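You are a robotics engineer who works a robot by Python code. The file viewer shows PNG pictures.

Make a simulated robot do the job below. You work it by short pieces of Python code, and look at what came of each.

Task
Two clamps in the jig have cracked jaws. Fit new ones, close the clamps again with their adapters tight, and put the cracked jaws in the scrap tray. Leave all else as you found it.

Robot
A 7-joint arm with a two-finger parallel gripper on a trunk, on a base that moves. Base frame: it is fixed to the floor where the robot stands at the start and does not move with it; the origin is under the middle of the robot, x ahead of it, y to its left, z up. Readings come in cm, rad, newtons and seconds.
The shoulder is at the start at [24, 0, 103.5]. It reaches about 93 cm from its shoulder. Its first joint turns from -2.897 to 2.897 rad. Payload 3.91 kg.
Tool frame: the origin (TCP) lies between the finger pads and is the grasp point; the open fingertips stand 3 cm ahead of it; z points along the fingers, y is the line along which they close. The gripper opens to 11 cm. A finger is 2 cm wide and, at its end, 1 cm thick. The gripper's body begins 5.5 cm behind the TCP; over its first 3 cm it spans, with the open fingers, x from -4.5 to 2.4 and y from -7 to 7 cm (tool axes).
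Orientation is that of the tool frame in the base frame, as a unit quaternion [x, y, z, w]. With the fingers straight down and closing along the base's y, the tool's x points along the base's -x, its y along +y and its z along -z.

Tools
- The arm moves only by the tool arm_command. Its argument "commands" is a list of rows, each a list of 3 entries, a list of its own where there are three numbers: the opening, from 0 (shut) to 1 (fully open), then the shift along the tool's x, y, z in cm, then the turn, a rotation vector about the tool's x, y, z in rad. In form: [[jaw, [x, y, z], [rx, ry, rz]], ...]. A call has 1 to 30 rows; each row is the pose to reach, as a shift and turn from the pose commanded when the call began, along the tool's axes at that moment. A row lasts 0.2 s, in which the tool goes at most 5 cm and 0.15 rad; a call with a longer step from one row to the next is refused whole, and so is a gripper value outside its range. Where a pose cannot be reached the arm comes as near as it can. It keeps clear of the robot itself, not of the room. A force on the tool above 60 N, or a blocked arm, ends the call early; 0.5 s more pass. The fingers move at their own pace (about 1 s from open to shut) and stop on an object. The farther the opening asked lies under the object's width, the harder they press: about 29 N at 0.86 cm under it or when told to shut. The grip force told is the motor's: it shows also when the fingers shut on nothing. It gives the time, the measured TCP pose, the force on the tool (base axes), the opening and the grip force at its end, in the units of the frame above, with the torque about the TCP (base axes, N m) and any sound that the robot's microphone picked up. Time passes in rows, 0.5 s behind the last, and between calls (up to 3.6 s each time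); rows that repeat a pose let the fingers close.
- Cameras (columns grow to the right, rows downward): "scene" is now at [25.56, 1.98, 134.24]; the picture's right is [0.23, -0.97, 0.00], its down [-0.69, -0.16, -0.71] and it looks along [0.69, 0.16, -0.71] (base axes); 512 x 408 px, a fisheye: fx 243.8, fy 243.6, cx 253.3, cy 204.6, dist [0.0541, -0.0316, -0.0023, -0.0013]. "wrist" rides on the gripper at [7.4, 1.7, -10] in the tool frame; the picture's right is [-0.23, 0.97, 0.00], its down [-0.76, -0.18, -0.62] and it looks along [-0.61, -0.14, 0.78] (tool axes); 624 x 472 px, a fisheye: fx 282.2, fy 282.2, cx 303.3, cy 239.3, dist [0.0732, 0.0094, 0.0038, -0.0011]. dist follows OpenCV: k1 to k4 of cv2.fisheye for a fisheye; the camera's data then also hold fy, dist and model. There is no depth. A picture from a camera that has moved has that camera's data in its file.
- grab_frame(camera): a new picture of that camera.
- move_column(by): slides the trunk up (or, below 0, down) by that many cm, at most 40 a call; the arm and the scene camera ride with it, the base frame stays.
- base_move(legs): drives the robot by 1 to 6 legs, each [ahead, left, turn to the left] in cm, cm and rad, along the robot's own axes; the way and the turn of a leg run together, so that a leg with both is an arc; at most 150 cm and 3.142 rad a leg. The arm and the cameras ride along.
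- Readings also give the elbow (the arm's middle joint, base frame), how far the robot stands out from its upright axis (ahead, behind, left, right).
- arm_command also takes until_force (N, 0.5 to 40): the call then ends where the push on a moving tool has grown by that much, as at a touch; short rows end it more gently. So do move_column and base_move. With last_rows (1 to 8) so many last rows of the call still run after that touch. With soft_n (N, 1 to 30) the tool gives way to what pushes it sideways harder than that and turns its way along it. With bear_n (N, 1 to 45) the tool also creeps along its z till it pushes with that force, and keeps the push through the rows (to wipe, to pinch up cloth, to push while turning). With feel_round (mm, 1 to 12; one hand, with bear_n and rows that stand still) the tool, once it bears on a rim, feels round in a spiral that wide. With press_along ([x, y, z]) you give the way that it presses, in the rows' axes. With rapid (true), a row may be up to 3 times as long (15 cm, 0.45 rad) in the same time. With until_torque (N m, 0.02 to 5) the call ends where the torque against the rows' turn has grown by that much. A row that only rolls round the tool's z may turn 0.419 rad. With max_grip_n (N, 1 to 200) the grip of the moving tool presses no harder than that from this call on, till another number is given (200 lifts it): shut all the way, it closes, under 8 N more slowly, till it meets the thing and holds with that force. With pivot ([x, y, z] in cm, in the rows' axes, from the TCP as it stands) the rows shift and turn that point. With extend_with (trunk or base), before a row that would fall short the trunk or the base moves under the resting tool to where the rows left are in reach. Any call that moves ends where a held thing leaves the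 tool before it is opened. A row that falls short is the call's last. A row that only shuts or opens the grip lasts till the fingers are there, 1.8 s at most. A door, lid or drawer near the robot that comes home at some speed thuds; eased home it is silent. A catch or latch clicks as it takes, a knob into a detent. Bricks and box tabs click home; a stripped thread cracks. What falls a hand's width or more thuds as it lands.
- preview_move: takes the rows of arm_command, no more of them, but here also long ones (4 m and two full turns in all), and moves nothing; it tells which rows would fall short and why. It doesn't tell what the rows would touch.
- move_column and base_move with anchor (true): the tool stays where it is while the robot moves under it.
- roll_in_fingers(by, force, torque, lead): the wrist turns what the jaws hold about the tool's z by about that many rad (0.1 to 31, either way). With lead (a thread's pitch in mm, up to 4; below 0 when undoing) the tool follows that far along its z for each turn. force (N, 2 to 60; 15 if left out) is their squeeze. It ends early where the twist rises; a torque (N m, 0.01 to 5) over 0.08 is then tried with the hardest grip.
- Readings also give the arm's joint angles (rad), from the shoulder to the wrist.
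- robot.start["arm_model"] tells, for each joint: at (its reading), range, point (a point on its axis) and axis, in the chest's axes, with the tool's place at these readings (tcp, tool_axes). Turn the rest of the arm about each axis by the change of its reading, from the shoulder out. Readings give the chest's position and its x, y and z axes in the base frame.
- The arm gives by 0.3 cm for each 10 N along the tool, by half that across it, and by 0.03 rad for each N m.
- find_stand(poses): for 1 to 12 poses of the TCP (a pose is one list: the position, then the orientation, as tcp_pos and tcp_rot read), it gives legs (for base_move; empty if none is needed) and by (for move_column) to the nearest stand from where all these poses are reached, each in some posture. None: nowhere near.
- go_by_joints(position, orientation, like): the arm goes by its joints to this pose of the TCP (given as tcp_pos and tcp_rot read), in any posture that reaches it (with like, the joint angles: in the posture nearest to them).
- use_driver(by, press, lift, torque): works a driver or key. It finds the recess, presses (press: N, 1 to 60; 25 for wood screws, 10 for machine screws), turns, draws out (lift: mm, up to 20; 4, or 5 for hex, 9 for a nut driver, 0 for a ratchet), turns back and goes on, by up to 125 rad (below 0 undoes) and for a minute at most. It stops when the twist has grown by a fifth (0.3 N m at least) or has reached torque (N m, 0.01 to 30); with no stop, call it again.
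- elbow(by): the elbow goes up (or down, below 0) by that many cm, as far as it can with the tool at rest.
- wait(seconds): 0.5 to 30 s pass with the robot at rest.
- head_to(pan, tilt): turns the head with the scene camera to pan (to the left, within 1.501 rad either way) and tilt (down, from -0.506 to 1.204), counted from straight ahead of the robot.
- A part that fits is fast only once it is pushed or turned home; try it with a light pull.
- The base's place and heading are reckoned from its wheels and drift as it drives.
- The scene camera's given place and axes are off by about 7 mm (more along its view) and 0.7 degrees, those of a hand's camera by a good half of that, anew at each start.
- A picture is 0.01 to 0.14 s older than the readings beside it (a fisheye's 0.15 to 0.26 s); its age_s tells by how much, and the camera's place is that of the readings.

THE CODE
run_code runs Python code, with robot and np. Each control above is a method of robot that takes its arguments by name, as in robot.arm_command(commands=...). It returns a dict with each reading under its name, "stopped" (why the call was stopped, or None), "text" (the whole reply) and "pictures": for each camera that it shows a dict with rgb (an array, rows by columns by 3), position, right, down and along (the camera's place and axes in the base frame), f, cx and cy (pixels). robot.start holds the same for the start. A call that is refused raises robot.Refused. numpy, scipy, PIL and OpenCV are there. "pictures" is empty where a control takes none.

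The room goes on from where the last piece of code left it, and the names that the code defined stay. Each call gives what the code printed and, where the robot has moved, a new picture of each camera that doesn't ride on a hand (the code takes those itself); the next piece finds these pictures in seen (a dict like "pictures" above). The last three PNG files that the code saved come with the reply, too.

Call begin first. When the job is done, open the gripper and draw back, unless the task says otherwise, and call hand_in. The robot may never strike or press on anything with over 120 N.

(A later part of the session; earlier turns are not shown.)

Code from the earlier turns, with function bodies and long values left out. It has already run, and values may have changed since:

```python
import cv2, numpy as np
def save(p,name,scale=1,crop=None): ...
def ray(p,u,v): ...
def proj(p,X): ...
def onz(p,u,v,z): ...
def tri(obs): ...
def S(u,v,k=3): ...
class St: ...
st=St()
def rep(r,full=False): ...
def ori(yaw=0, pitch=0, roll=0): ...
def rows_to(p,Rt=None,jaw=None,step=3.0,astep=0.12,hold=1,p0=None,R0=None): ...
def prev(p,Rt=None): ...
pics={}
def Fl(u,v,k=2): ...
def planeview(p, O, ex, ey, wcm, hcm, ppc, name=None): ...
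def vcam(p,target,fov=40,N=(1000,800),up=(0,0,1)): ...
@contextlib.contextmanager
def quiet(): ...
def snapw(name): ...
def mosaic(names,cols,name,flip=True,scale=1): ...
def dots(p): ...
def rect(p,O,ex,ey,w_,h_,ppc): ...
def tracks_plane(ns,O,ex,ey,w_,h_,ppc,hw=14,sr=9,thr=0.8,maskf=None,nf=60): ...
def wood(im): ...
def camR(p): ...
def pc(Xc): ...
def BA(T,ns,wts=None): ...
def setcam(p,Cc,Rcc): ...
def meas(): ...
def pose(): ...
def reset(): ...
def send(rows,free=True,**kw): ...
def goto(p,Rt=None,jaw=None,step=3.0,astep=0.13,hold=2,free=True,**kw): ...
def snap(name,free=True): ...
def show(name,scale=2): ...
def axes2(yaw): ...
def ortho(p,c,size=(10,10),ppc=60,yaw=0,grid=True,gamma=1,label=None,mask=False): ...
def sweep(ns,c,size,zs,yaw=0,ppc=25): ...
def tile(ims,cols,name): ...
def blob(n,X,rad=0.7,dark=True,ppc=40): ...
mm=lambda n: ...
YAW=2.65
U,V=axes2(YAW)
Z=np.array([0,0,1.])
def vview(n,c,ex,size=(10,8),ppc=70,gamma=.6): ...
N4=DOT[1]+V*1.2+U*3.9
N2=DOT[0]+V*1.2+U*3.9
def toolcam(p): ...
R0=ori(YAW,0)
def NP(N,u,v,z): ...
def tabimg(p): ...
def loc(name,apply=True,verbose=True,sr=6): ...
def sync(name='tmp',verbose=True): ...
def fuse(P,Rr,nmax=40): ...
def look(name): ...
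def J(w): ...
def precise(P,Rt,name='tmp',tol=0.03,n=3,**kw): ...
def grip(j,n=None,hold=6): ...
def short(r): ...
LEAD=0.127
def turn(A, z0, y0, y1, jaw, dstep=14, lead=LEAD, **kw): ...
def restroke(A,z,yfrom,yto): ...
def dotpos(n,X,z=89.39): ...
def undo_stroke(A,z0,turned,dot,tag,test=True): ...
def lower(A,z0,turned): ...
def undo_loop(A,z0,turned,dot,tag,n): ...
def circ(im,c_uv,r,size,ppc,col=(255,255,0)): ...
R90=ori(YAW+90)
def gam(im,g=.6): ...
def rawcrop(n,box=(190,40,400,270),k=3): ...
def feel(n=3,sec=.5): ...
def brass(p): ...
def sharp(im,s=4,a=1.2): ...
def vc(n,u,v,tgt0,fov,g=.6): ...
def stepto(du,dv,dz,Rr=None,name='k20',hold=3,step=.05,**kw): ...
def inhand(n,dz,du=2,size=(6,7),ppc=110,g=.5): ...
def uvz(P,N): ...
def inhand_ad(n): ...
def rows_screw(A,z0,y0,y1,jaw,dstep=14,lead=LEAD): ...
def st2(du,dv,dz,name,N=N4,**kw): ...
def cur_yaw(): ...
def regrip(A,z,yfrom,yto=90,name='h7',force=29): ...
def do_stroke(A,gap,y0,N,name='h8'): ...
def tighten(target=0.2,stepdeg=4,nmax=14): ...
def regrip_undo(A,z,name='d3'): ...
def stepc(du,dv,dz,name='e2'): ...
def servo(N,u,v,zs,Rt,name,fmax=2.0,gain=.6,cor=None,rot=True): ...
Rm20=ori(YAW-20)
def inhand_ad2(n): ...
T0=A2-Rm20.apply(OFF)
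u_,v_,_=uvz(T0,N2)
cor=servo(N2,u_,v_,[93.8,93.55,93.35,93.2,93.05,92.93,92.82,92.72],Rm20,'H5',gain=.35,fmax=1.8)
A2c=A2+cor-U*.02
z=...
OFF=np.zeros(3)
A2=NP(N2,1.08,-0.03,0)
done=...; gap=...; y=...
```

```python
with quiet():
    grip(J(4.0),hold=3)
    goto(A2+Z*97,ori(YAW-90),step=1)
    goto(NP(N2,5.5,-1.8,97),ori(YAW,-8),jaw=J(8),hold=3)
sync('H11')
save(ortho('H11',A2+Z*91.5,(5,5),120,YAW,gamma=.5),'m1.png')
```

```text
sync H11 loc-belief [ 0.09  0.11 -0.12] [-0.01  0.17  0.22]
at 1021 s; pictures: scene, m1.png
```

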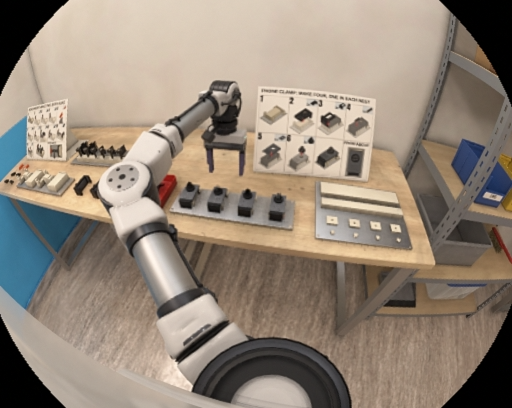

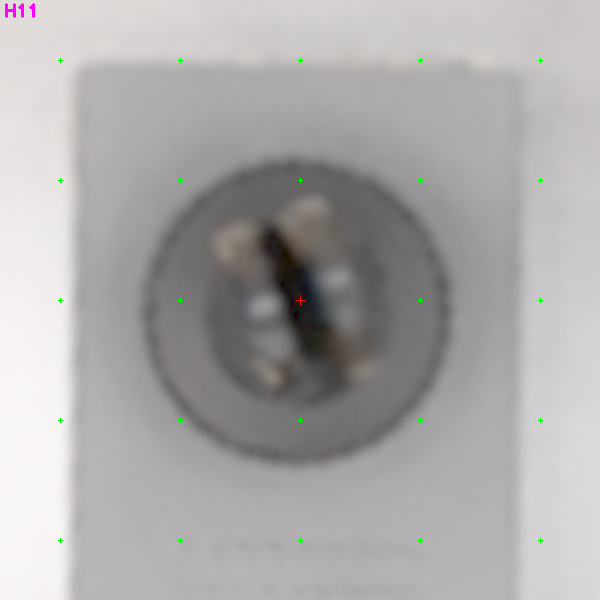

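```python
with quiet():
    goto(A2+Z*97.5,ori(YAW+22),jaw=J(2.6),hold=4)
    goto(A2+Z*95.8,ori(YAW+22),step=.8,hold=3)
sync('H13')
with quiet(): r=goto(A2+Z*93.55,ori(YAW+22),step=.5,hold=3)
r=grip(0,29);look('H14')
def tighten2(A,z,y,target=0.26,nmax=40):
    Tz=0
    for i in range(nmax):
        d=10 if Tz<.07 else (5 if Tz<.12 else 2.5)
        y-=d;z-=LEAD*d/360
        with quiet(): r=goto(A+Z*z,ori(YAW+y),astep=.04,hold=1,free=False)
        F,T=feel(2);Tz=T[2]
        print('yaw',y,round(cur_yaw(),1),'F',F,'T',T,r.get('heard'),st.r['grip_width'])
        if Tz>=target or r['stopped'] or y<-150: break
    return y
y=tighten2(A2,93.53,22)
print(feel(3))
look('H15');print(uvz(pics['H15']['tcp'][0],N2))
```

```text
sync H13 loc-belief [-0.07 -0.15  0.13] [ 0.1  -0.2  -0.24]
t 1027.8 p [74.91 23.74 93.6 ] rot(deg vs down) [ 0.   0.3 24.7] F [-0.6, 1.1, -0.7] T [0.02, 0.03, 0.0] w 0.81 gf 29.0 stop None
    ['mean force: [-0.13, 0.39, -0.03]', "joints allow a turn about the tool's z of: [3.665, -2.269]"]
    meas-cmd [ 0.14 -0.08  0.05] [-0.1  0.3  0.1]
loc H14 97 dP [-0.1   0.06  0.04] dR [-0.02 -0.02  0.06] sd [0.013 0.009 0.01 ] P [74.79 23.87 93.6 ] rot [ 0.03  0.3  24.85]
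yaw 12 12.3 F [ 0.24 -2.64  2.26] T [-0.11   0.005  0.045] None 0.81
yaw 2 2.2 F [-1.34 -1.47  2.56] T [-0.05   0.045  0.045] None 0.81
yaw -8 -7.7 F [ 0.98 -2.73  3.18] T [-0.08  -0.045  0.08 ] None 0.81
yaw -13 -12.6 F [ 0.94 -1.16  3.22] T [-0.04   0.045  0.09 ] None 0.81
yaw -18 -17.8 F [ 0.84 -1.14  2.28] T [-0.02   0.005  0.08 ] None 0.81
yaw -23 -22.6 F [ 0.56 -0.7   0.26] T [0.01  0.005 0.075] None 0.81
yaw -28 -27.8 F [ 0.73 -2.56  2.44] T [-0.075  0.015  0.08 ] None 0.81
yaw -33 -32.6 F [-1.52 -1.45  2.46] T [-0.015  0.085  0.11 ] None 0.81
yaw -38 -37.9 F [ 0.69 -0.98  3.23] T [0.01 0.04 0.07] None 0.81
yaw -43 -42.6 F [ 0.9  -2.26  2.86] T [-0.055  0.005  0.115] None 0.81
yaw -48 -47.7 F [ 0.68 -2.4   2.63] T [-0.055  0.015  0.125] None 0.81
yaw -50.5 -50.6 F [ 0.88 -2.46  3.16] T [-0.095  0.02   0.125] None 0.81
yaw -53.0 -52.8 F [ 1.36 -2.32  3.2 ] T [-0.09  -0.04   0.105] None 0.81
yaw -58.0 -57.8 F [ 1.87 -3.08  3.51] T [-0.09   0.005  0.135] None 0.81
yaw -60.5 -60.3 F [ 1.25 -2.54  2.62] T [-0.1    0.015  0.14 ] None 0.81
yaw -63.0 -62.8 F [ 1.07 -2.76  2.86] T [-0.11   0.005  0.135] None 0.81
yaw -65.5 -65.2 F [ 1.5  -2.69  3.42] T [-0.11   0.005  0.125] None 0.81
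yaw -68.0 -67.6 F [ 1.13 -2.94  1.21] T [-0.11 -0.04  0.2 ] None 0.82
yaw -70.5 -70.3 F [ 1.76 -2.34  1.32] T [-0.075 -0.015  0.15 ] None 0.82
yaw -73.0 -72.7 F [ 1.   -2.65  1.2 ] T [-0.095 -0.015  0.14 ] None 0.82
yaw -75.5 -75.2 F [ 1.12 -2.37  2.7 ] T [-0.08  0.03  0.17] None 0.82
yaw -78.0 -77.5 F [ 0.85 -1.34  3.06] T [-0.025  0.02   0.13 ] None 0.82
yaw -80.5 -80.1 F [ 0.98 -2.88  0.9 ] T [-0.09  -0.04   0.135] None 0.82
yaw -83.0 -82.8 F [ 1.06 -3.15  3.  ] T [-0.095 -0.01   0.19 ] None 0.82
yaw -85.5 -85.3 F [ 0.2  -0.66  0.28] T [-0.01  0.    0.16] None 0.82
yaw -88.0 -87.4 F [-2.09 -0.98  2.06] T [-0.005  0.075  0.175] None 0.82
yaw -90.5 -89.9 F [ 0.38 -2.71  0.12] T [-0.11  -0.005  0.19 ] None 0.82
yaw -93.0 -92.5 F [ 0.52 -2.82  1.62] T [-0.06  0.02  0.25] None 0.83
yaw -95.5 -94.6 F [ 0.38 -3.05  1.76] T [-0.055  0.01   0.35 ] None 0.83
(array([ 0.49, -3.02,  2.19]), array([-0.053,  0.02 ,  0.35 ]))
loc H15 130 dP [ 0.03  0.08 -0.07] dR [ 0.04  0.06 -0.07] sd [0.008 0.007 0.006] P [74.76 23.82 93.57] rot [ -0.34  -0.32 -92.02]
[ 1.07 -0.03 93.57]
at 1083 s; pictures: scene
```

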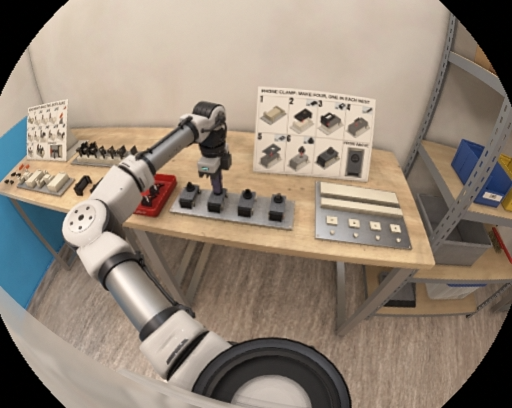

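```python
with quiet():
    grip(J(2.6),hold=3)
    goto(A2+Z*98,ori(YAW-92),step=1)
    goto(NP(N4,3.5,13,101),R0,jaw=1,hold=4)
sync('z0');show('z0')
save(ortho('z0',NP(N4,0,13.5,89.39),(38,14),45,YAW,gamma=.6,grid=False),'m1.png')
```

```text
sync z0 loc-belief [ 0.11  0.08 -0.01] [ 0.17  0.15 -0.  ]
at 1089 s; pictures: scene, z0.png, m1.png
```

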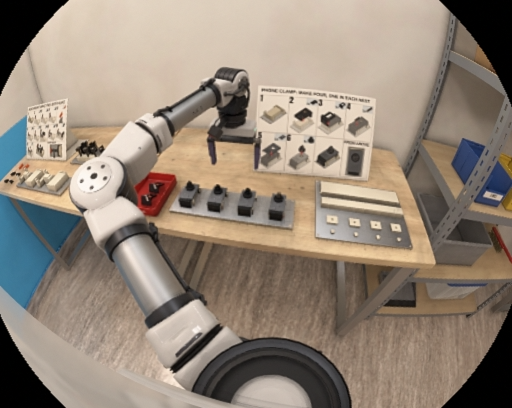

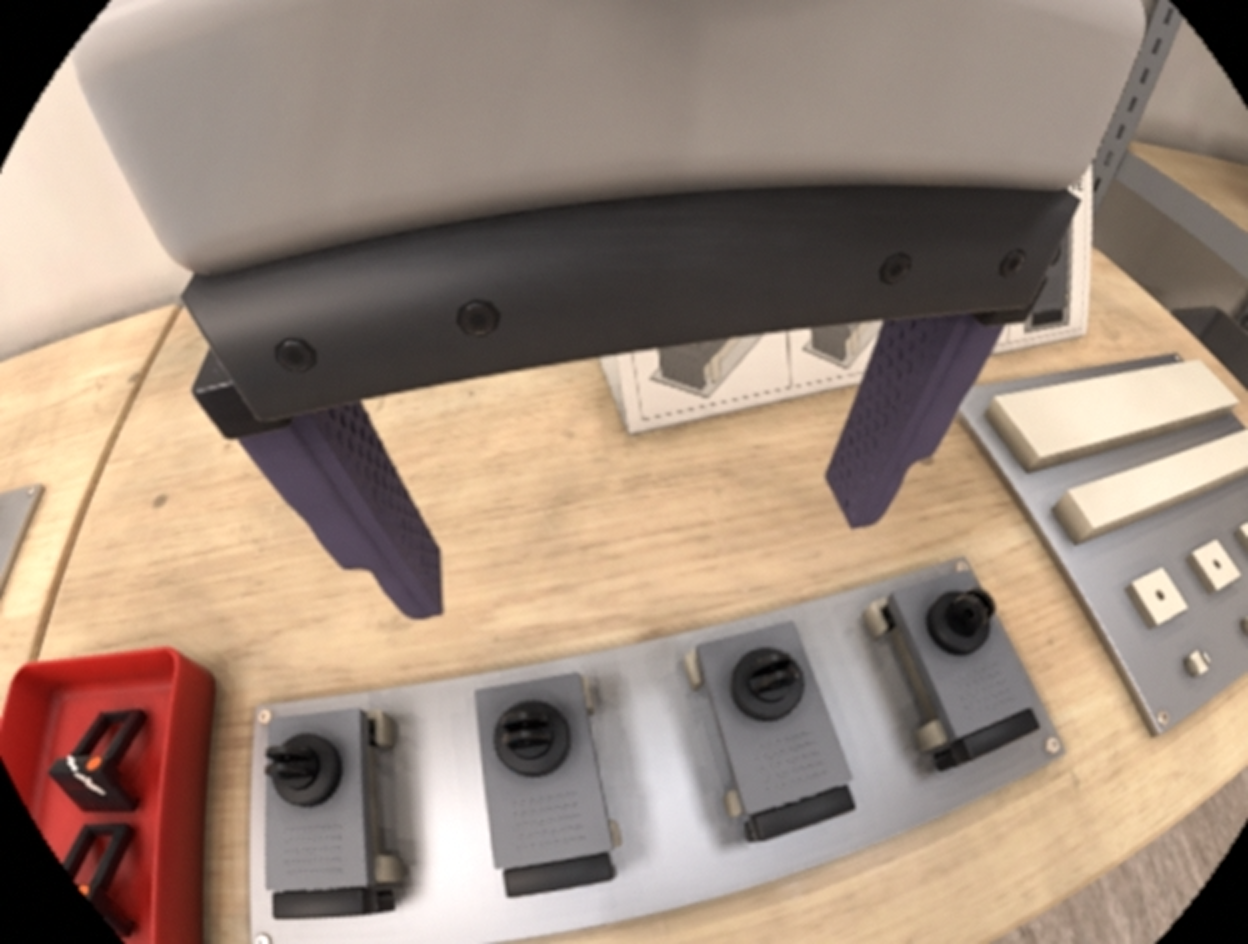

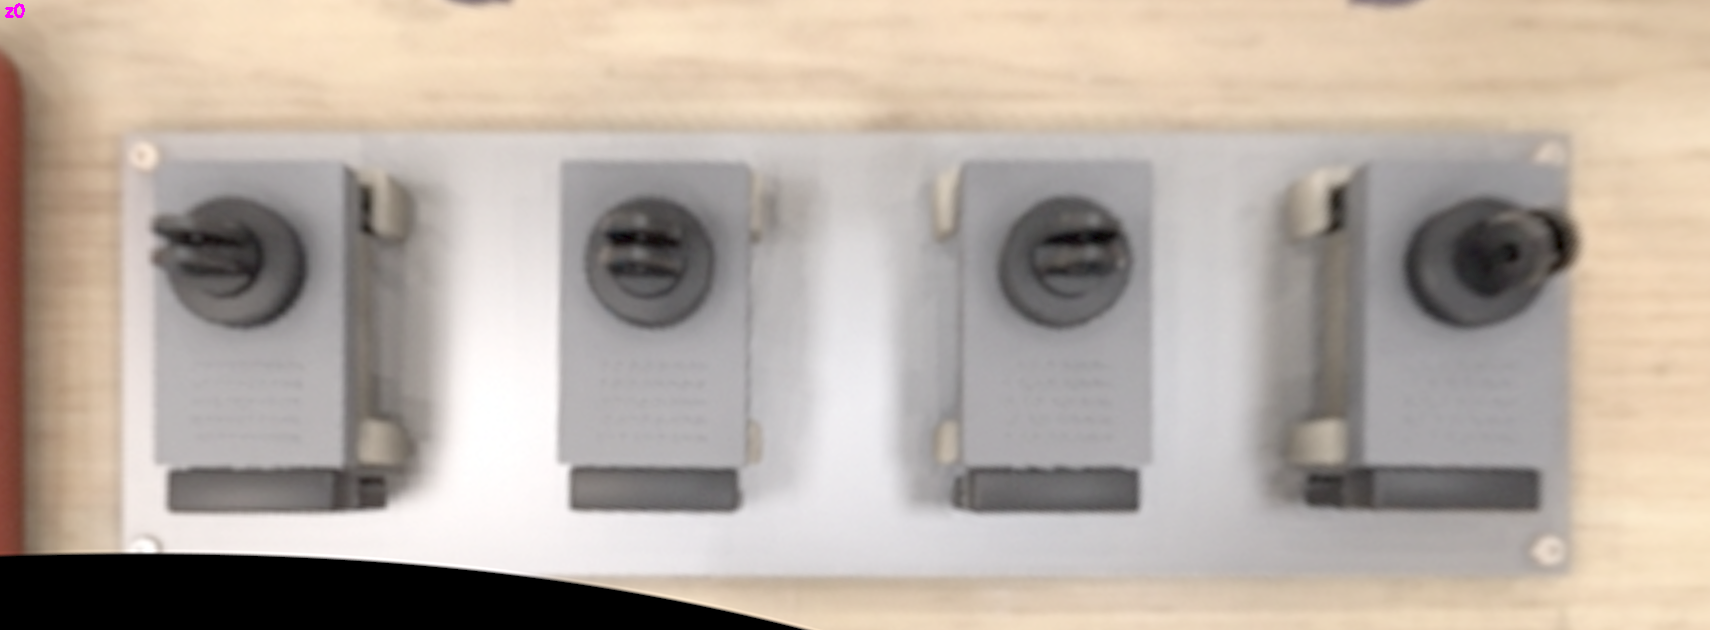

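```python
A4=NP(N4,1.09,-0.01,0);OFF=np.zeros(3)
with quiet():
    goto(A4+Z*98,ori(YAW-90),jaw=J(4.2))
    goto(A4+Z*94.2,ori(YAW-90),step=1,hold=3)
sync('r0')
with quiet(): r=goto(A4+Z*92.53,ori(YAW-90),step=.4,hold=3)
look('r1');print(uvz(pics['r1']['tcp'][0],N4))
with quiet(): r=grip(0,29)
with quiet(): r=goto(A4+Z*92.53,ori(YAW-85),astep=.03,free=False)
short(r)
turn(A4,92.53,-85,90,0);turned=180
for i in range(6):
    regrip_undo(A4,92.53+LEAD*turned/360)
    r=turn(A4,92.53+LEAD*turned/360,-90,90,0);turned+=180
    with quiet(): look('r4')
    print('turned',turned,uvz(pics['r4']['tcp'][0],N4))
    if r['stopped'] or np.linalg.norm(r['mean force'])>7: break
with quiet(): r=goto(A4+Z*(92.53+LEAD*turned/360+.35),R90,step=.08,free=False,hold=3);look('r5')
short(r)
tile([ortho(n,N4+Z*89.39,(9,11),70,YAW,gamma=.7) for n in ['r4','r5']],2,'m1.png')
```

```text
sync r0 loc-belief [-0.06 -0.07  0.12] [-0.12 -0.08  0.19]
loc r1 96 dP [-0.02 -0.04 -0.01] dR [-0.11  0.02 -0.04] sd [0.009 0.007 0.005] P [75.59  5.88 92.47] rot [ -0.03  -0.16 -87.16]
[ 1.07  0.02 92.47]
t 1098.6 p [75.69, 5.85, 92.41] F [0.39, -0.07, 1.84] T [0.02, 0.0, -0.16] w 2.64 gf 28.9 stop None []
t 1100.5 p [75.74, 5.87, 92.47] F [-0.16, 1.58, 0.07] T [0.08, 0.02, -0.1] w 2.64 gf 29.4 stop None []
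t 1102.4 p [75.69, 5.85, 92.49] F [-0.38, 2.54, 0.01] T [0.1, 0.04, -0.02] w 2.64 gf 28.9 stop None []
t 1109.4 p [75.66, 5.9, 92.59] F [0.19, 0.13, 0.0] T [0.0, 0.02, -0.03] w 2.64 gf 29.5 stop None []
t 1111.3 p [75.56, 5.89, 92.63] F [-0.15, 0.02, 0.8] T [0.01, 0.0, 0.0] w 2.64 gf 28.6 stop None []
t 1113.2 p [75.56, 5.84, 92.66] F [-0.31, -0.59, 3.03] T [-0.01, 0.0, -0.05] w 2.64 gf 29.4 stop None []
turned 360 [ 1.08 -0.05 92.63]
t 1120.2 p [75.58, 5.8, 92.66] F [-0.17, 0.1, 0.28] T [-0.01, 0.01, -0.05] w 2.61 gf 28.5 stop None []
t 1122.1 p [75.56, 5.77, 92.7] F [0.01, -0.02, 0.1] T [0.04, 0.0, -0.03] w 2.61 gf 29.1 stop None []
t 1124.0 p [75.7, 5.84, 92.73] F [-0.12, 0.45, 0.11] T [0.03, 0.03, -0.01] w 2.61 gf 28.8 stop None []
turned 540 [ 1.07 -0.04 92.72]
t 1130.8 p [75.54, 5.81, 92.49] F [-0.2, 0.03, -0.24] T [0.04, 0.03, -0.02] w 2.64 gf 29.3 stop None []
t 1132.7 p [75.43, 5.75, 92.67] F [0.44, -0.84, 0.1] T [-0.03, -0.02, 0.01] w 2.64 gf 28.9 stop None []
t 1134.6 p [75.47, 5.75, 92.7] F [-0.4, 1.08, -0.26] T [-0.01, 0.05, -0.01] w 2.64 gf 28.8 stop None []
turned 720 [ 1.1   0.01 92.78]
t 1141.4 p [75.62, 5.97, 92.91] F [0.03, 0.24, 0.09] T [0.02, -0.02, -0.03] w 2.64 gf 29.2 stop None []
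t 1143.3 p [75.57, 5.94, 92.95] F [-0.25, 0.43, 0.27] T [0.01, -0.02, -0.01] w 2.64 gf 28.8 stop None []
t 1145.2 p [75.62, 5.75, 92.91] F [-0.12, 0.04, 2.34] T [-0.03, 0.01, 0.03] w 2.64 gf 28.9 stop None []
turned 900 [ 1.05 -0.09 92.92]
t 1152.0 p [75.63, 5.82, 92.77] F [-0.07, -0.13, -0.04] T [-0.01, 0.03, 0.0] w 2.64 gf 29.3 stop None []
t 1153.9 p [75.65, 5.85, 92.82] F [-0.01, 0.3, 0.15] T [0.02, 0.01, -0.02] w 2.64 gf 29.5 stop None []
t 1155.8 p [75.58, 5.85, 92.84] F [0.45, 0.34, 0.42] T [0.03, 0.0, 0.02] w 2.64 gf 29.5 stop None []
turned 1080 [ 1.02 -0.   92.9 ]
t 1162.7 p [75.64, 5.86, 92.89] F [0.11, -0.14, 0.09] T [-0.02, 0.0, -0.01] w 2.62 gf 29.0 stop None []
t 1164.8 p [75.57, 5.67, 92.95] F [-0.33, -0.18, 0.24] T [0.01, 0.03, 0.01] w 2.62 gf 28.8 stop None []
t 1166.7 p [75.64, 5.79, 92.89] F [0.07, -0.28, 0.42] T [0.02, 0.04, -0.01] w 2.62 gf 29.0 stop None []
turned 1260 [ 1.05 -0.07 92.93]
t 1168.4 p [75.7, 5.72, 93.35] F [0.23, -0.02, -0.25] T [-0.02, -0.04, 0.01] w 2.62 gf 29.0 stop None []
at 1168 s; pictures: scene, m1.png
```

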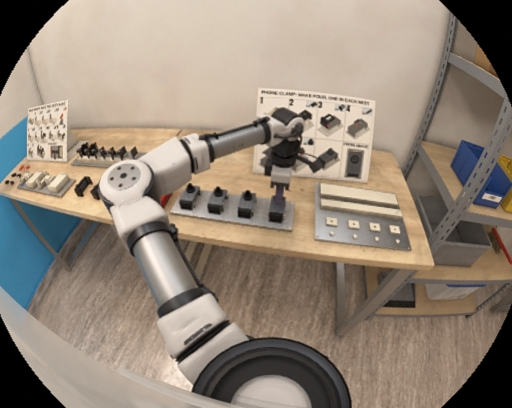

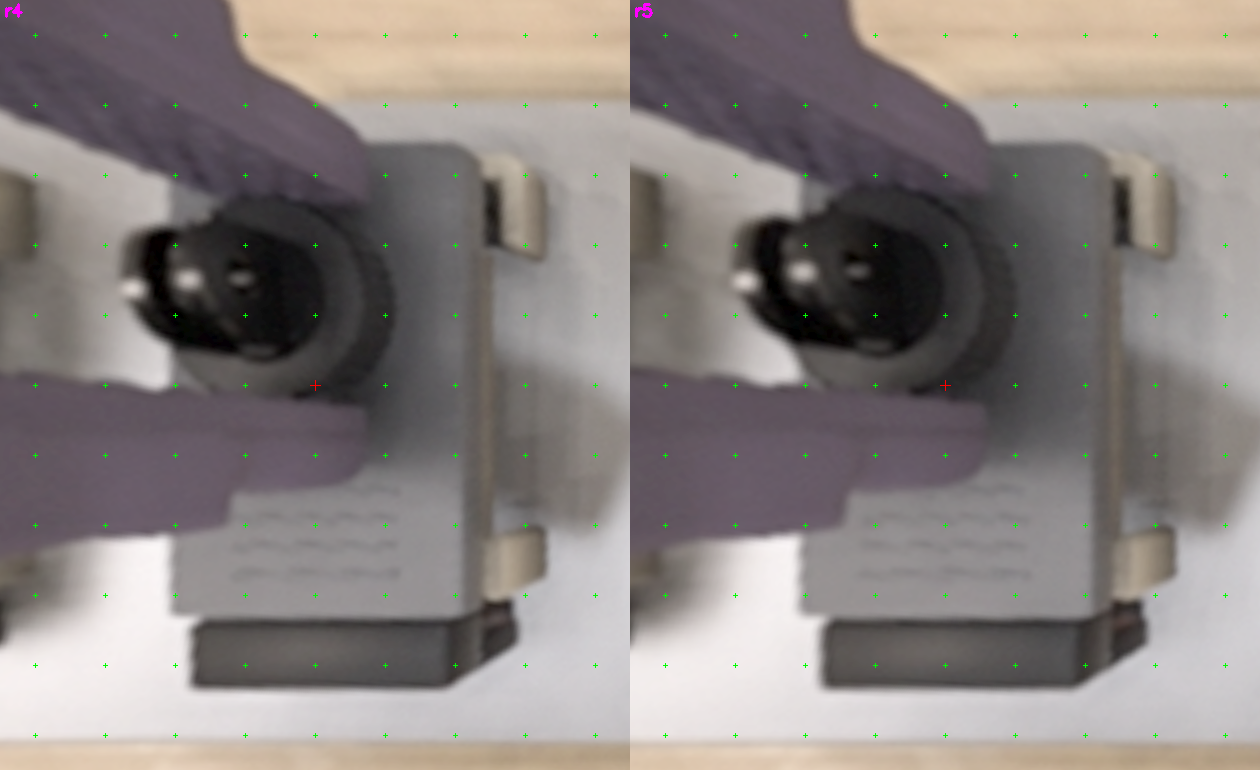

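```python
A4=NP(N4,1.08,-0.03,0);OFF=np.array([-0.04,0,0]);R52=ori(YAW+52)
T0=A4-R52.apply(OFF);u_,v_,_=uvz(T0,N4)
with quiet():
    goto(pose()[0]+Z*.4,step=.15,free=False)
    goto(T0+Z*93.7,R52,hold=3)
sync('r6')
cor=servo(N4,u_,v_,[93.5,93.3,93.15,93.02,92.9,92.8,92.7,92.6],R52,'r7',gain=.35,fmax=1.8)
```

```text
sync r6 loc-belief [-0.09 -0.01  0.04] [ 0.32 -0.01 -0.37]
93.5 at [ 1.07 -0.02 93.5 ] rot [-0.18 -0.1   0.24] F [0.09, 0.0, -0.16] T [0.02, 0.06, -0.01] None None
93.3 at [ 1.21 -0.1  93.38] rot [-0.17 -0.09  0.23] F [0.09, 0.05, -0.36] T [0.02, -0.03, -0.06] None None
93.15 at [ 1.08 -0.11 93.07] rot [-0.15 -0.07  0.25] F [-0.04, 0.02, -0.4] T [-0.01, 0.0, 0.01] None None
93.02 at [ 1.05 -0.1  92.97] rot [-0.08  0.12  0.23] F [-1.17, 0.31, -0.46] T [0.02, 0.06, -0.03] None None
92.9 at [ 1.04 -0.09 92.93] rot [-0.12  0.01  0.25] F [-0.46, 0.38, 1.41] T [0.02, 0.09, -0.02] None None
92.8 at [ 1.04 -0.09 92.92] rot [-0.13  0.    0.24] F [0.21, 0.05, 3.02] T [0.0, 0.08, 0.01] None None
at 1179 s; pictures: scene
```

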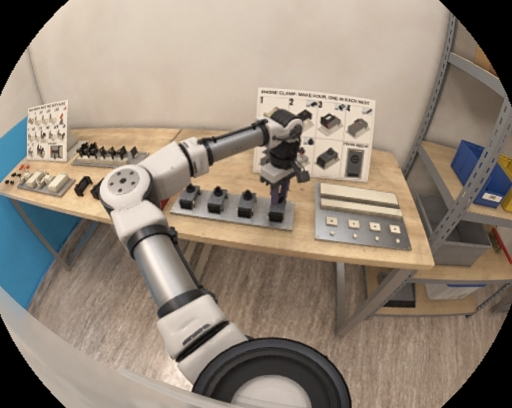

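```python
z=92.80;y=52;ok=True
for i in range(4):
    r=turn(A4+cor,z,y,y-35.5,0,dstep=8);z-=LEAD*35.5/360;y-=35.5
    with quiet(): look('r8')
    P,Rr=pics['r8']['tcp'];print('   yaw',y,uvz(P,N4))
    if abs(r['torque'][2])>.12 or np.linalg.norm(r['mean force'])>7: ok=False;break
if ok and P[2]<92.9:
    OFF=np.zeros(3);gap=0.30;done=142
    for i in range(5):
        r,y,gap=do_stroke(A4,gap,y,N4);done+=90-y
        print('done',done,'gap',gap)
        if r['stopped']: break
    with quiet():
        grip(J(4.0),hold=3)
        goto(A4+Z*97,step=1)
        goto(NP(N4,5.5,-1.8,97),ori(YAW,-8),jaw=J(8),hold=3)
    sync('r9')
    save(ortho('r9',A4+Z*91.5,(5,5),120,YAW,gamma=.5),'m1.png')
```

```text
t 1180.9 p [75.52, 5.75, 92.85] F [0.21, 0.61, 2.82] T [0.02, -0.01, -0.01] w 2.62 gf 29.2 stop None []
   yaw 16.5 [ 1.   -0.05 92.9 ]
t 1182.4 p [75.53, 5.79, 92.84] F [-0.04, 0.68, 2.2] T [-0.04, -0.03, 0.0] w 2.62 gf 28.7 stop None []
   yaw -19.0 [ 1.03 -0.01 92.89]
t 1183.9 p [75.62, 5.83, 92.83] F [-0.1, 0.27, 2.65] T [0.07, 0.01, 0.03] w 2.62 gf 28.3 stop None []
   yaw -54.5 [ 1.03  0.04 92.87]
t 1185.4 p [75.67, 5.82, 92.82] F [0.08, 2.96, 2.76] T [0.09, 0.04, 0.01] w 2.62 gf 28.7 stop None []
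   yaw -90.0 [ 1.09  0.03 92.87]
t 1193.0 p [75.71, 5.83, 92.73] F [-0.19, -0.13, 0.01] T [-0.01, 0.01, 0.02] w 2.62 gf 29.0 stop None []
t 1195.9 p [75.77, 5.86, 92.74] F [-3.41, 1.45, -0.1] T [0.02, 0.15, 0.02] w 2.62 gf 29.6 stop None []
t 1198.5 p [75.71, 5.82, 92.7] F [-0.66, 1.97, 0.03] T [0.1, 0.04, -0.01] w 2.62 gf 28.8 stop None []
   yaw -89.9 [ 1.09 -0.06 92.81]
done 321.89516717406485 gap 0.23653698269137155
t 1205.6 p [75.64, 5.94, 92.76] F [-0.5, 0.14, 0.12] T [0.01, 0.06, 0.02] w 2.63 gf 28.6 stop None []
t 1208.3 p [75.63, 5.89, 92.73] F [-0.23, -0.09, 0.17] T [-0.02, 0.02, 0.01] w 2.63 gf 28.7 stop None []
t 1211.0 p [75.66, 5.78, 92.64] F [-1.24, -0.09, 0.69] T [-0.1, 0.18, 0.04] w 2.64 gf 28.7 stop None []
   yaw -89.9 [ 1.06 -0.01 92.76]
done 501.79031908633027 gap 0.17307397076676678
t 1217.8 p [75.62, 5.77, 92.62] F [0.14, -0.28, 0.34] T [0.04, -0.01, 0.0] w 2.64 gf 29.0 stop None []
t 1220.5 p [75.62, 5.8, 92.74] F [-0.3, -0.68, -0.22] T [-0.02, -0.02, 0.01] w 2.64 gf 28.6 stop None []
t 1223.2 p [75.62, 5.82, 92.72] F [-0.94, -0.28, 0.42] T [0.03, 0.05, 0.03] w 2.64 gf 29.5 stop None []
   yaw -89.6 [ 1.08  0.03 92.68]
done 681.3615132854611 gap 0.10972524392429564
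t 1230.0 p [75.6, 5.77, 92.56] F [-0.22, 0.24, -0.13] T [-0.02, 0.02, -0.04] w 2.64 gf 29.0 stop None []
t 1232.7 p [75.61, 5.78, 92.55] F [-0.75, 0.02, 0.41] T [0.01, -0.03, 0.0] w 2.64 gf 29.5 stop None []
t 1235.4 p [75.62, 6.0, 92.61] F [-0.49, 0.18, 0.09] T [-0.01, -0.05, -0.03] w 2.64 gf 28.9 stop None []
   yaw -89.9 [ 1.1   0.   92.58]
done 861.2566550232951 gap 0.04626223558900419
t 1242.0 p [75.61, 5.86, 92.53] F [-0.19, -0.33, 0.01] T [-0.02, 0.03, -0.02] w 2.63 gf 28.6 stop None []
t 1244.7 p [75.58, 5.9, 92.5] F [-0.03, 0.11, 0.12] T [0.01, 0.02, -0.01] w 2.63 gf 28.5 stop None []
t 1247.8 p [75.67, 5.93, 92.49] F [-0.4, -0.04, 0.23] T [0.0, 0.05, 0.05] w 2.63 gf 29.1 stop None []
   yaw -89.9 [ 1.09  0.01 92.51]
done 1041.1516200042079 gap 0
sync r9 loc-belief [-0.02  0.09  0.01] [-0.14 -0.18  0.29]
at 1254 s; pictures: scene, m1.png
```

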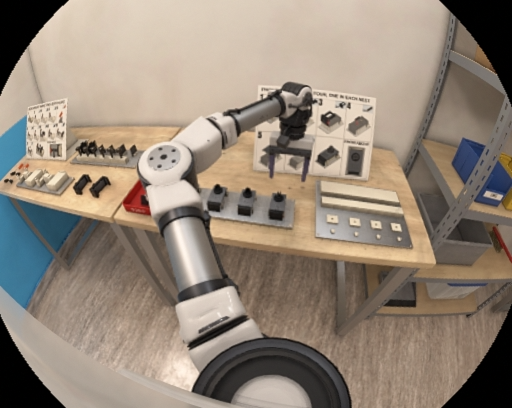

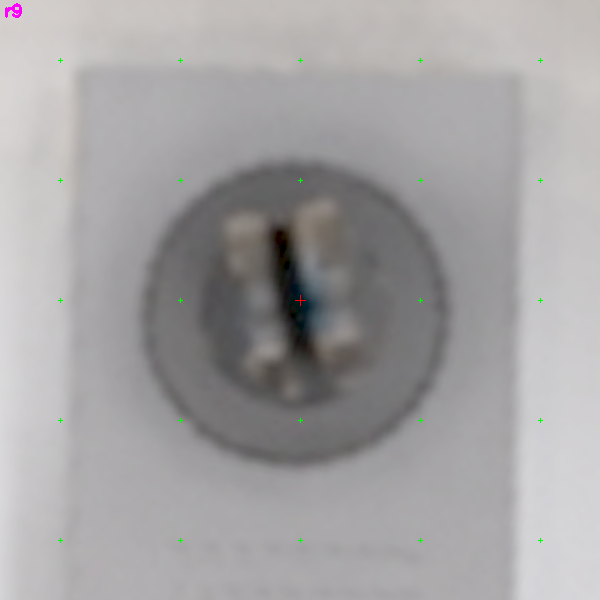

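```python
A4=NP(N4,1.06,0.0,0)
with quiet():
    goto(A4+Z*97.5,ori(YAW+12),jaw=J(2.6),hold=4)
    goto(A4+Z*95.8,ori(YAW+12),step=.8,hold=3)
sync('r10')
with quiet(): r=goto(A4+Z*93.55,ori(YAW+12),step=.5,hold=3)
r=grip(0,29);look('r11')
y=tighten2(A4,93.55,12,target=.28)
print(feel(3))
look('r12');print(uvz(pics['r12']['tcp'][0],N4))
```

```text
sync r10 loc-belief [-0.08 -0.02  0.09] [ 0.26  0.02 -0.06]
t 1259.9 p [75.8   5.87 93.45] rot(deg vs down) [-0.1 -0.1 14.6] F [0.3, 1.6, 0.9] T [0.09, 0.0, 0.02] w 0.81 gf 29.0 stop None
    ['mean force: [-0.41, 0.56, 1.33]', "joints allow a turn about the tool's z of: [4.014, -2.094]"]
    meas-cmd [ 0.22  0.01 -0.1 ] [-0.1 -0.1 -0.1]
loc r11 119 dP [-0.07  0.04  0.08] dR [-0.    0.01 -0.01] sd [0.009 0.007 0.009] P [75.67  5.87 93.55] rot [-0.09 -0.06 14.61]
yaw 2 1.9 F [-0.78  1.92  2.57] T [0.07  0.05  0.015] None 0.81
yaw -8 -7.9 F [-0.32  0.68  2.79] T [0.06  0.03  0.095] None 0.81
yaw -13 -12.9 F [0.2  0.24 2.62] T [0.04  0.035 0.05 ] None 0.81
yaw -23 -22.7 F [ 0.02 -0.03  0.16] T [ 0.   -0.03  0.06] None 0.81
yaw -33 -32.9 F [-0.2  -0.05 -0.11] T [ 0.02 -0.01  0.07] None 0.81
yaw -38 -37.7 F [ 0.04 -0.02  2.64] T [-0.02   0.025  0.085] None 0.81
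yaw -43 -42.9 F [0.35 0.14 2.78] T [0.035 0.005 0.115] None 0.81
yaw -48 -47.9 F [ 0.57 -0.27  2.41] T [0.005 0.015 0.1  ] None 0.81
yaw -53 -53.0 F [-0.21 -0.48 -0.04] T [0.005 0.005 0.095] None 0.81
yaw -58 -57.8 F [ 0.18 -0.98 -0.11] T [-0.04   0.     0.105] None 0.81
yaw -63 -62.8 F [-0.14 -0.3   0.22] T [0.03  0.015 0.15 ] None 0.81
yaw -65.5 -65.3 F [-0.64 -0.24  0.1 ] T [0.075 0.015 0.15 ] None 0.81
yaw -68.0 -67.8 F [-0.2  -1.23  0.2 ] T [-0.03   0.015  0.125] None 0.81
yaw -70.5 -70.6 F [-1.76 -2.62  0.44] T [-0.13   0.04   0.135] None 0.81
yaw -73.0 -72.7 F [-2.07 -1.48  0.42] T [-0.05  0.12  0.16] None 0.81
yaw -75.5 -75.4 F [-2.46 -1.21  0.32] T [-0.025  0.15   0.165] None 0.82
yaw -78.0 -77.9 F [-0.55 -0.45  1.82] T [0.015 0.    0.145] None 0.82
yaw -80.5 -80.3 F [-2.42 -0.93  0.26] T [-0.045  0.13   0.175] None 0.82
yaw -83.0 -82.8 F [-0.12 -2.73  0.26] T [-0.11   0.025  0.18 ] None 0.82
yaw -85.5 -85.3 F [-3.18 -1.28  0.41] T [-0.06  0.15  0.18] None 0.82
yaw -88.0 -87.9 F [-3.32 -1.36  0.11] T [-0.04  0.17  0.17] None 0.82
yaw -90.5 -90.4 F [-0.74 -3.26 -0.02] T [-0.145  0.09   0.16 ] None 0.82
yaw -93.0 -93.0 F [-2.78 -3.02  1.88] T [-0.11   0.15   0.215] None 0.83
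yaw -95.5 -95.2 F [-2.8  -3.38  2.31] T [-0.115  0.14   0.205] None 0.83
yaw -98.0 -97.8 F [-2.74 -3.24  2.32] T [-0.09   0.145  0.215] None 0.83
yaw -100.5 -100.4 F [-2.92 -2.68  2.46] T [-0.075  0.11   0.21 ] None 0.83
yaw -103.0 -102.7 F [-3.28 -1.02  2.12] T [-0.025  0.14   0.22 ] None 0.83
yaw -105.5 -104.7 F [-2.91 -2.45  2.17] T [-0.075  0.15   0.52 ] None 0.87
(array([-2.64, -3.1 ,  2.33]), array([-0.087,  0.127,  0.477]))
loc r12 93 dP [-0.01  0.06 -0.01] dR [-0.04  0.07 -0.05] sd [0.011 0.008 0.005] P [75.65  5.8  93.52] rot [  -0.54   -0.17 -102.04]
[ 1.13 -0.07 93.52]
at 1313 s; pictures: scene
```

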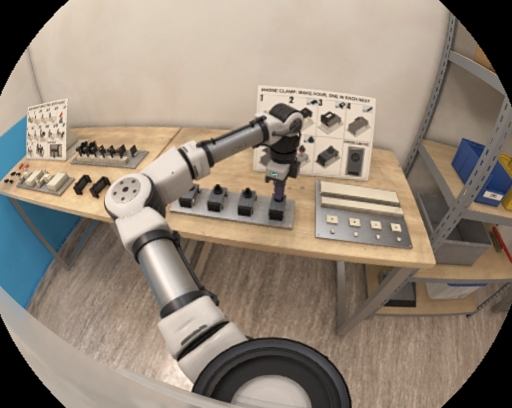

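```python
r=grip(J(2.8),hold=3)
with quiet():
    goto(A4+Z*98,ori(YAW-104),step=1)
    goto(NP(N4,3.5,13,101),R0,jaw=1,hold=4)
sync('z1')
with quiet():
    goto([68.5,14.5,100],ori(2.5,25))
    goto([67,14,97.5],ori(2.5,38),hold=3)
sync('z2')
with quiet():
    goto([66,16,104],ori(2.5,10))
    r=goto([66,34,106],ori(2.5,0),hold=3)
rep(r);snap('z3');show('z3')
save(ortho('z1',NP(N4,0,13.5,89.39),(38,14),45,YAW,gamma=.6,grid=False),'m1.png')
tile([vview('z2',N4+U*1.1+V*13.5+Z*89,-V,(36,10),48),vview('q2',N4+U*1.1+V*13.5+Z*89,-V,(36,10),48)],1,'m2.png')
```

```text
t 1314.9 p [75.7   5.71 93.53] rot(deg vs down) [  -0.4   -0.3 -102. ] F [0.6, -0.4, 0.4] T [0.0, 0.03, -0.04] w 2.75 gf 0.1 stop None
    ['mean force: [-0.45, -0.39, 0.29]', "joints allow a turn about the tool's z of: [1.92, -4.189]", 'heard: pop']
    meas-cmd [ 0.12 -0.15  0.02] [-0.4  0.1  0.8]
sync z1 loc-belief [ 0.03  0.06 -0.05] [-0.31 -0.12  0.04]
sync z2 loc-belief [ 0.05 -0.01  0.  ] [0.01 0.29 0.04]
t 1326.0 p [ 65.95  34.03 105.97] rot(deg vs down) [ 0.1 -0.2  2.5] F [0.0, -1.6, -0.5] T [-0.01, 0.02, 0.01] w 10.96 gf 0.0 stop None
    ['mean force: [-0.1, 0.14, 0.09]', "joints allow a turn about the tool's z of: [3.142, -1.047]"]
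at 1326 s; pictures: scene, z3.png, m1.png, m2.png
```

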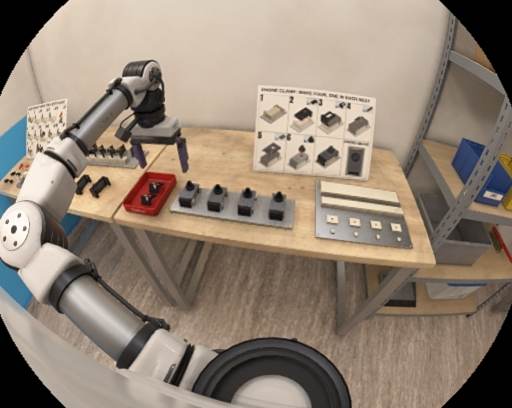

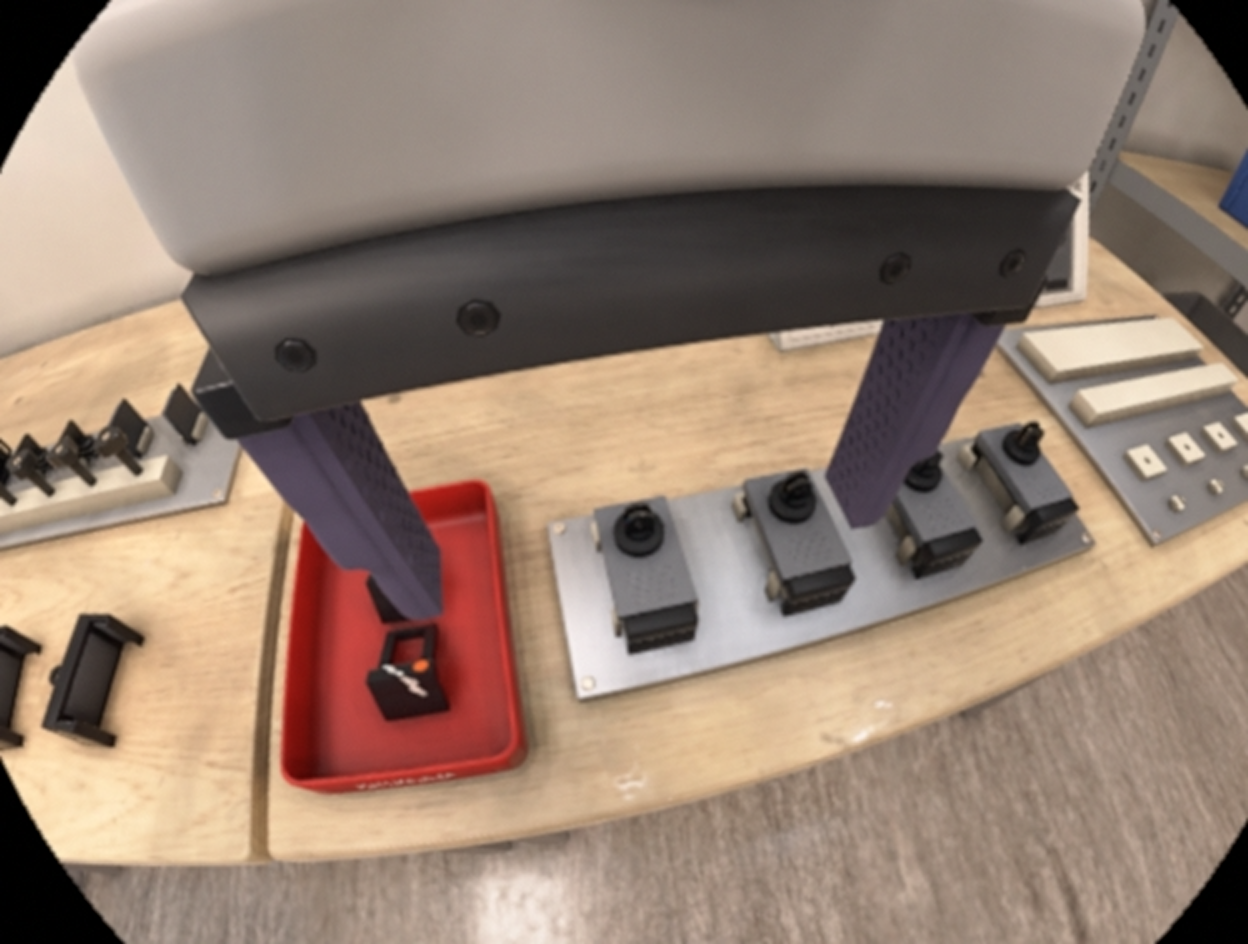

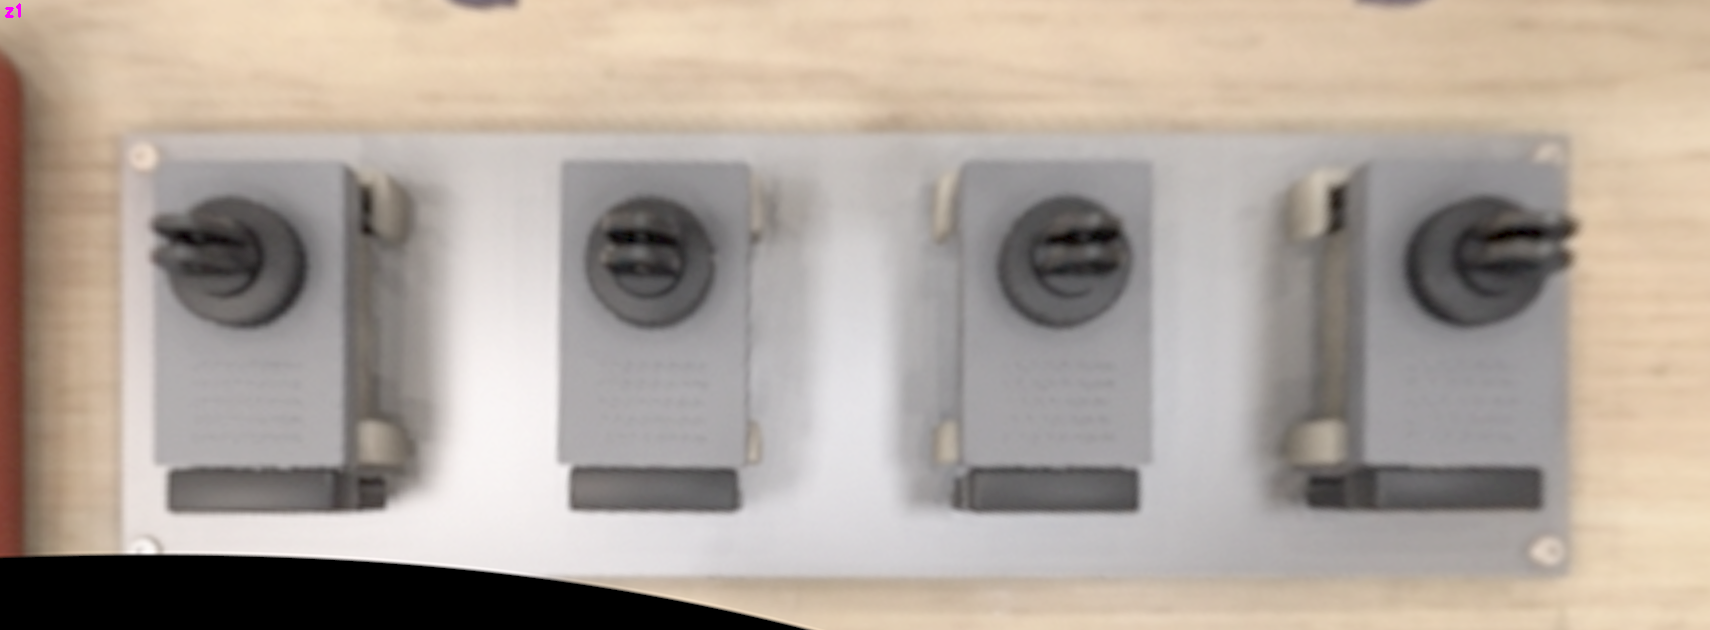

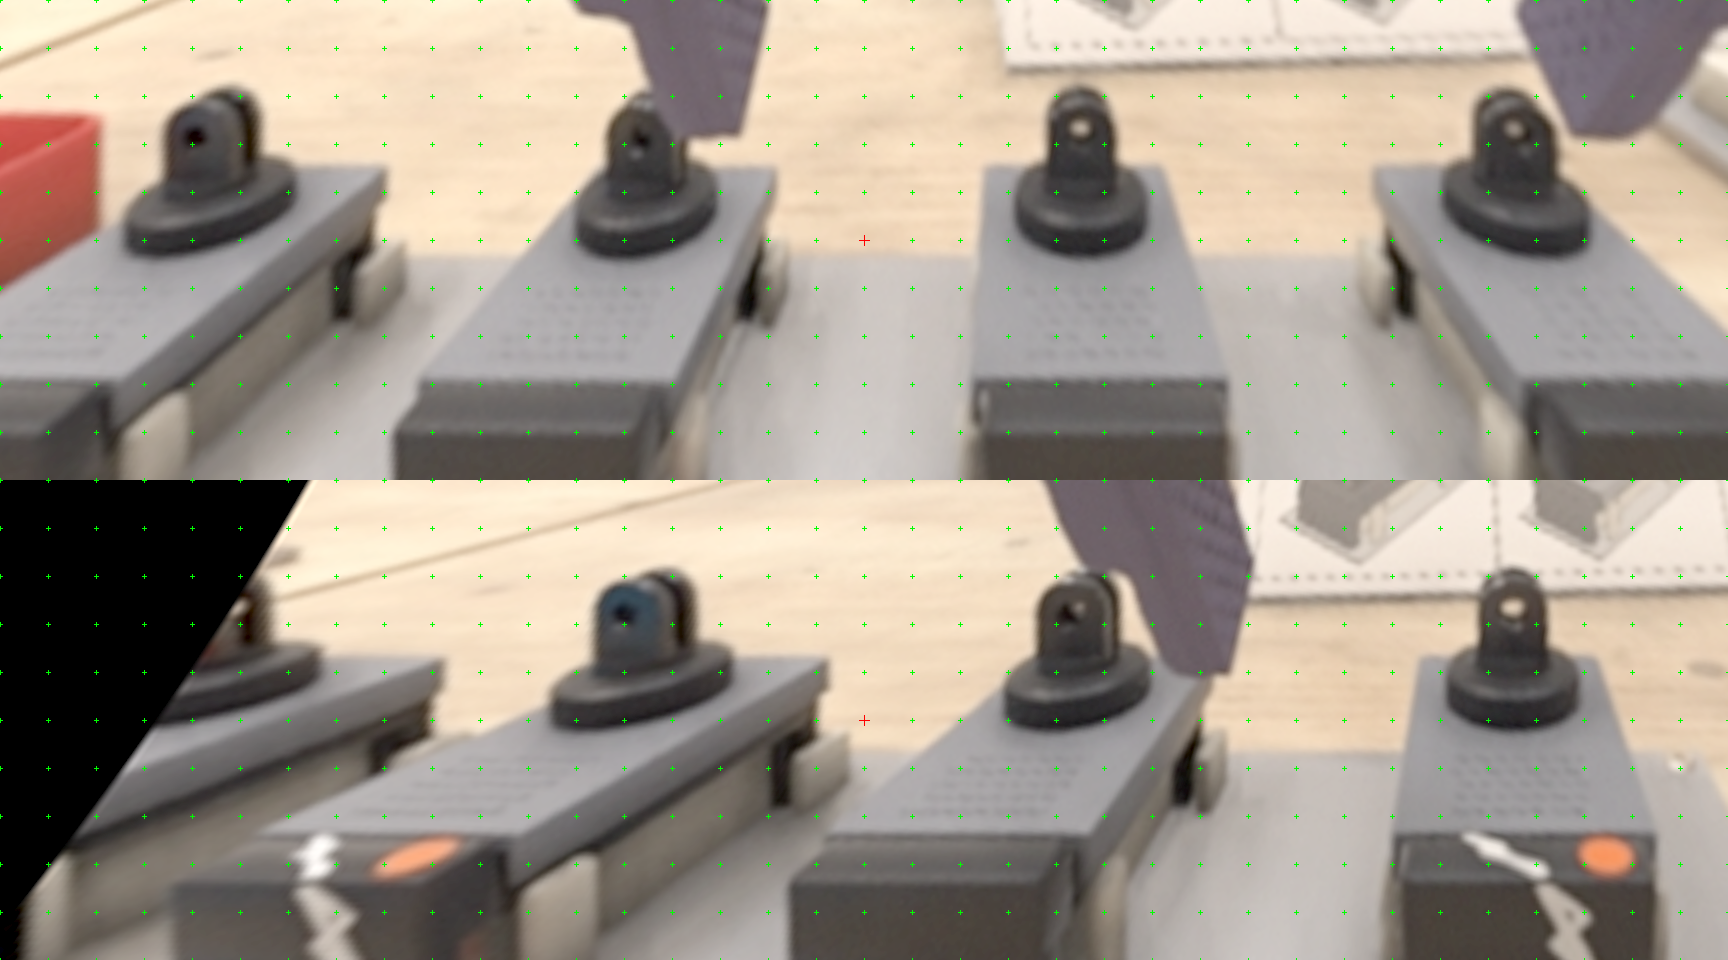

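```python
heard=[]
_ac=robot.arm_command
def send_logged(rows,free=True,**kw):
    r=_send(rows,free=free,**kw)
    if r.get('heard'): heard.append((r['time'],r['heard']))
    return r
_send=send;send=send_logged
def press_cover(N,tag):
    with quiet():
        goto(NP(N,-1.8,0,100),R0,jaw=0,step=4,hold=4)
        goto(NP(N,-1.8,0,96),R0,step=1.5,hold=3)
    sync(tag)
    with quiet(): goto(NP(N,-1.8,0,92.8),R0,step=.6,hold=3)
    for z in (92.6,92.45,92.33,92.21,92.09,91.97,91.85):
        with quiet(): r=goto(NP(N,-1.8,0,z),R0,step=.03,hold=3,free=False);o=look(tag)
        print(z,uvz(pics[tag]['tcp'][0],N),r['mean force'],r.get('heard'))
        if r['mean force'][2]>7: break
    with quiet():
        goto(NP(N,-1.8,0,92.7),R0,step=.05,free=False)
        goto(NP(N,-1.8,0,99),R0,step=1.2,free=False)
    print(heard)
press_cover(N4,'y4')
```

```text
sync y4 loc-belief [-0.   -0.02 -0.03] [-0.04 -0.14 -0.12]
92.6 [-1.81  0.   92.69] [0.02, -0.09, 0.31] None
92.45 [-1.81  0.   92.48] [0.14, -0.26, -0.15] None
92.33 [-1.75  0.02 92.39] [-0.25, -0.24, -0.35] None
92.21 [-1.77  0.09 92.34] [0.06, -0.46, 2.7] snap
92.09 [-1.77  0.07 92.34] [-0.01, 0.49, 4.74] None
91.97 [-1.76  0.07 92.34] [0.0, 0.48, 6.19] None
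91.85 [-1.77  0.06 92.33] [-0.48, 1.44, 8.14] None
[(1338.9, 'snap')]
at 1350 s; pictures: scene
```

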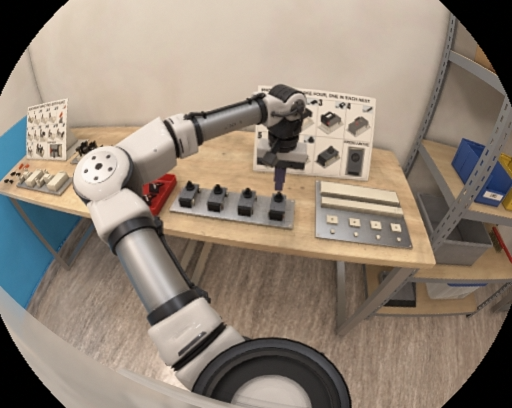

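```python
heard.clear()
press_cover(N2,'y2')
```

```text
sync y2 loc-belief [-0.08 -0.05  0.  ] [ 0.01 -0.1  -0.06]
92.6 [-1.73  0.13 92.65] [-0.18, -0.05, -0.3] None
92.45 [-1.8   0.12 92.54] [-0.06, -0.25, 0.17] None
92.33 [-1.71  0.14 92.44] [-0.2, 0.25, -0.14] None
92.21 [-1.71  0.14 92.35] [0.33, 0.39, 2.19] snap
92.09 [-1.73  0.11 92.34] [2.21, 1.01, 4.81] None
91.97 [-1.72  0.1  92.34] [0.23, 0.35, 6.6] None
91.85 [-1.73  0.09 92.34] [-0.21, 1.04, 8.27] None
[(1361.9, 'snap')]
at 1373 s; pictures: scene
```

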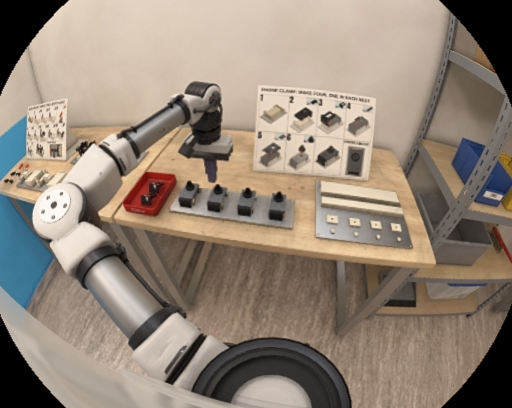

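```python
heard.clear()
press_cover(N2,'y2')
```

```text
sync y2 loc-belief [0.13 0.07 0.01] [0.1  0.21 0.01]
92.6 [-1.81 -0.03 92.68] [0.09, -0.23, -0.26] None
92.45 [-1.81 -0.03 92.47] [0.22, -0.25, 0.16] None
92.33 [-1.82 -0.04 92.38] [-0.21, 0.3, 0.02] None
92.21 [-1.81 -0.04 92.37] [0.38, 0.26, 2.49] None
92.09 [-1.82 -0.04 92.37] [0.37, 0.08, 4.39] None
91.97 [-1.82 -0.04 92.37] [0.43, 0.49, 6.38] None
91.85 [-1.84 -0.02 92.36] [0.61, -1.74, 10.5] None
[]
at 1395 s; pictures: scene
```

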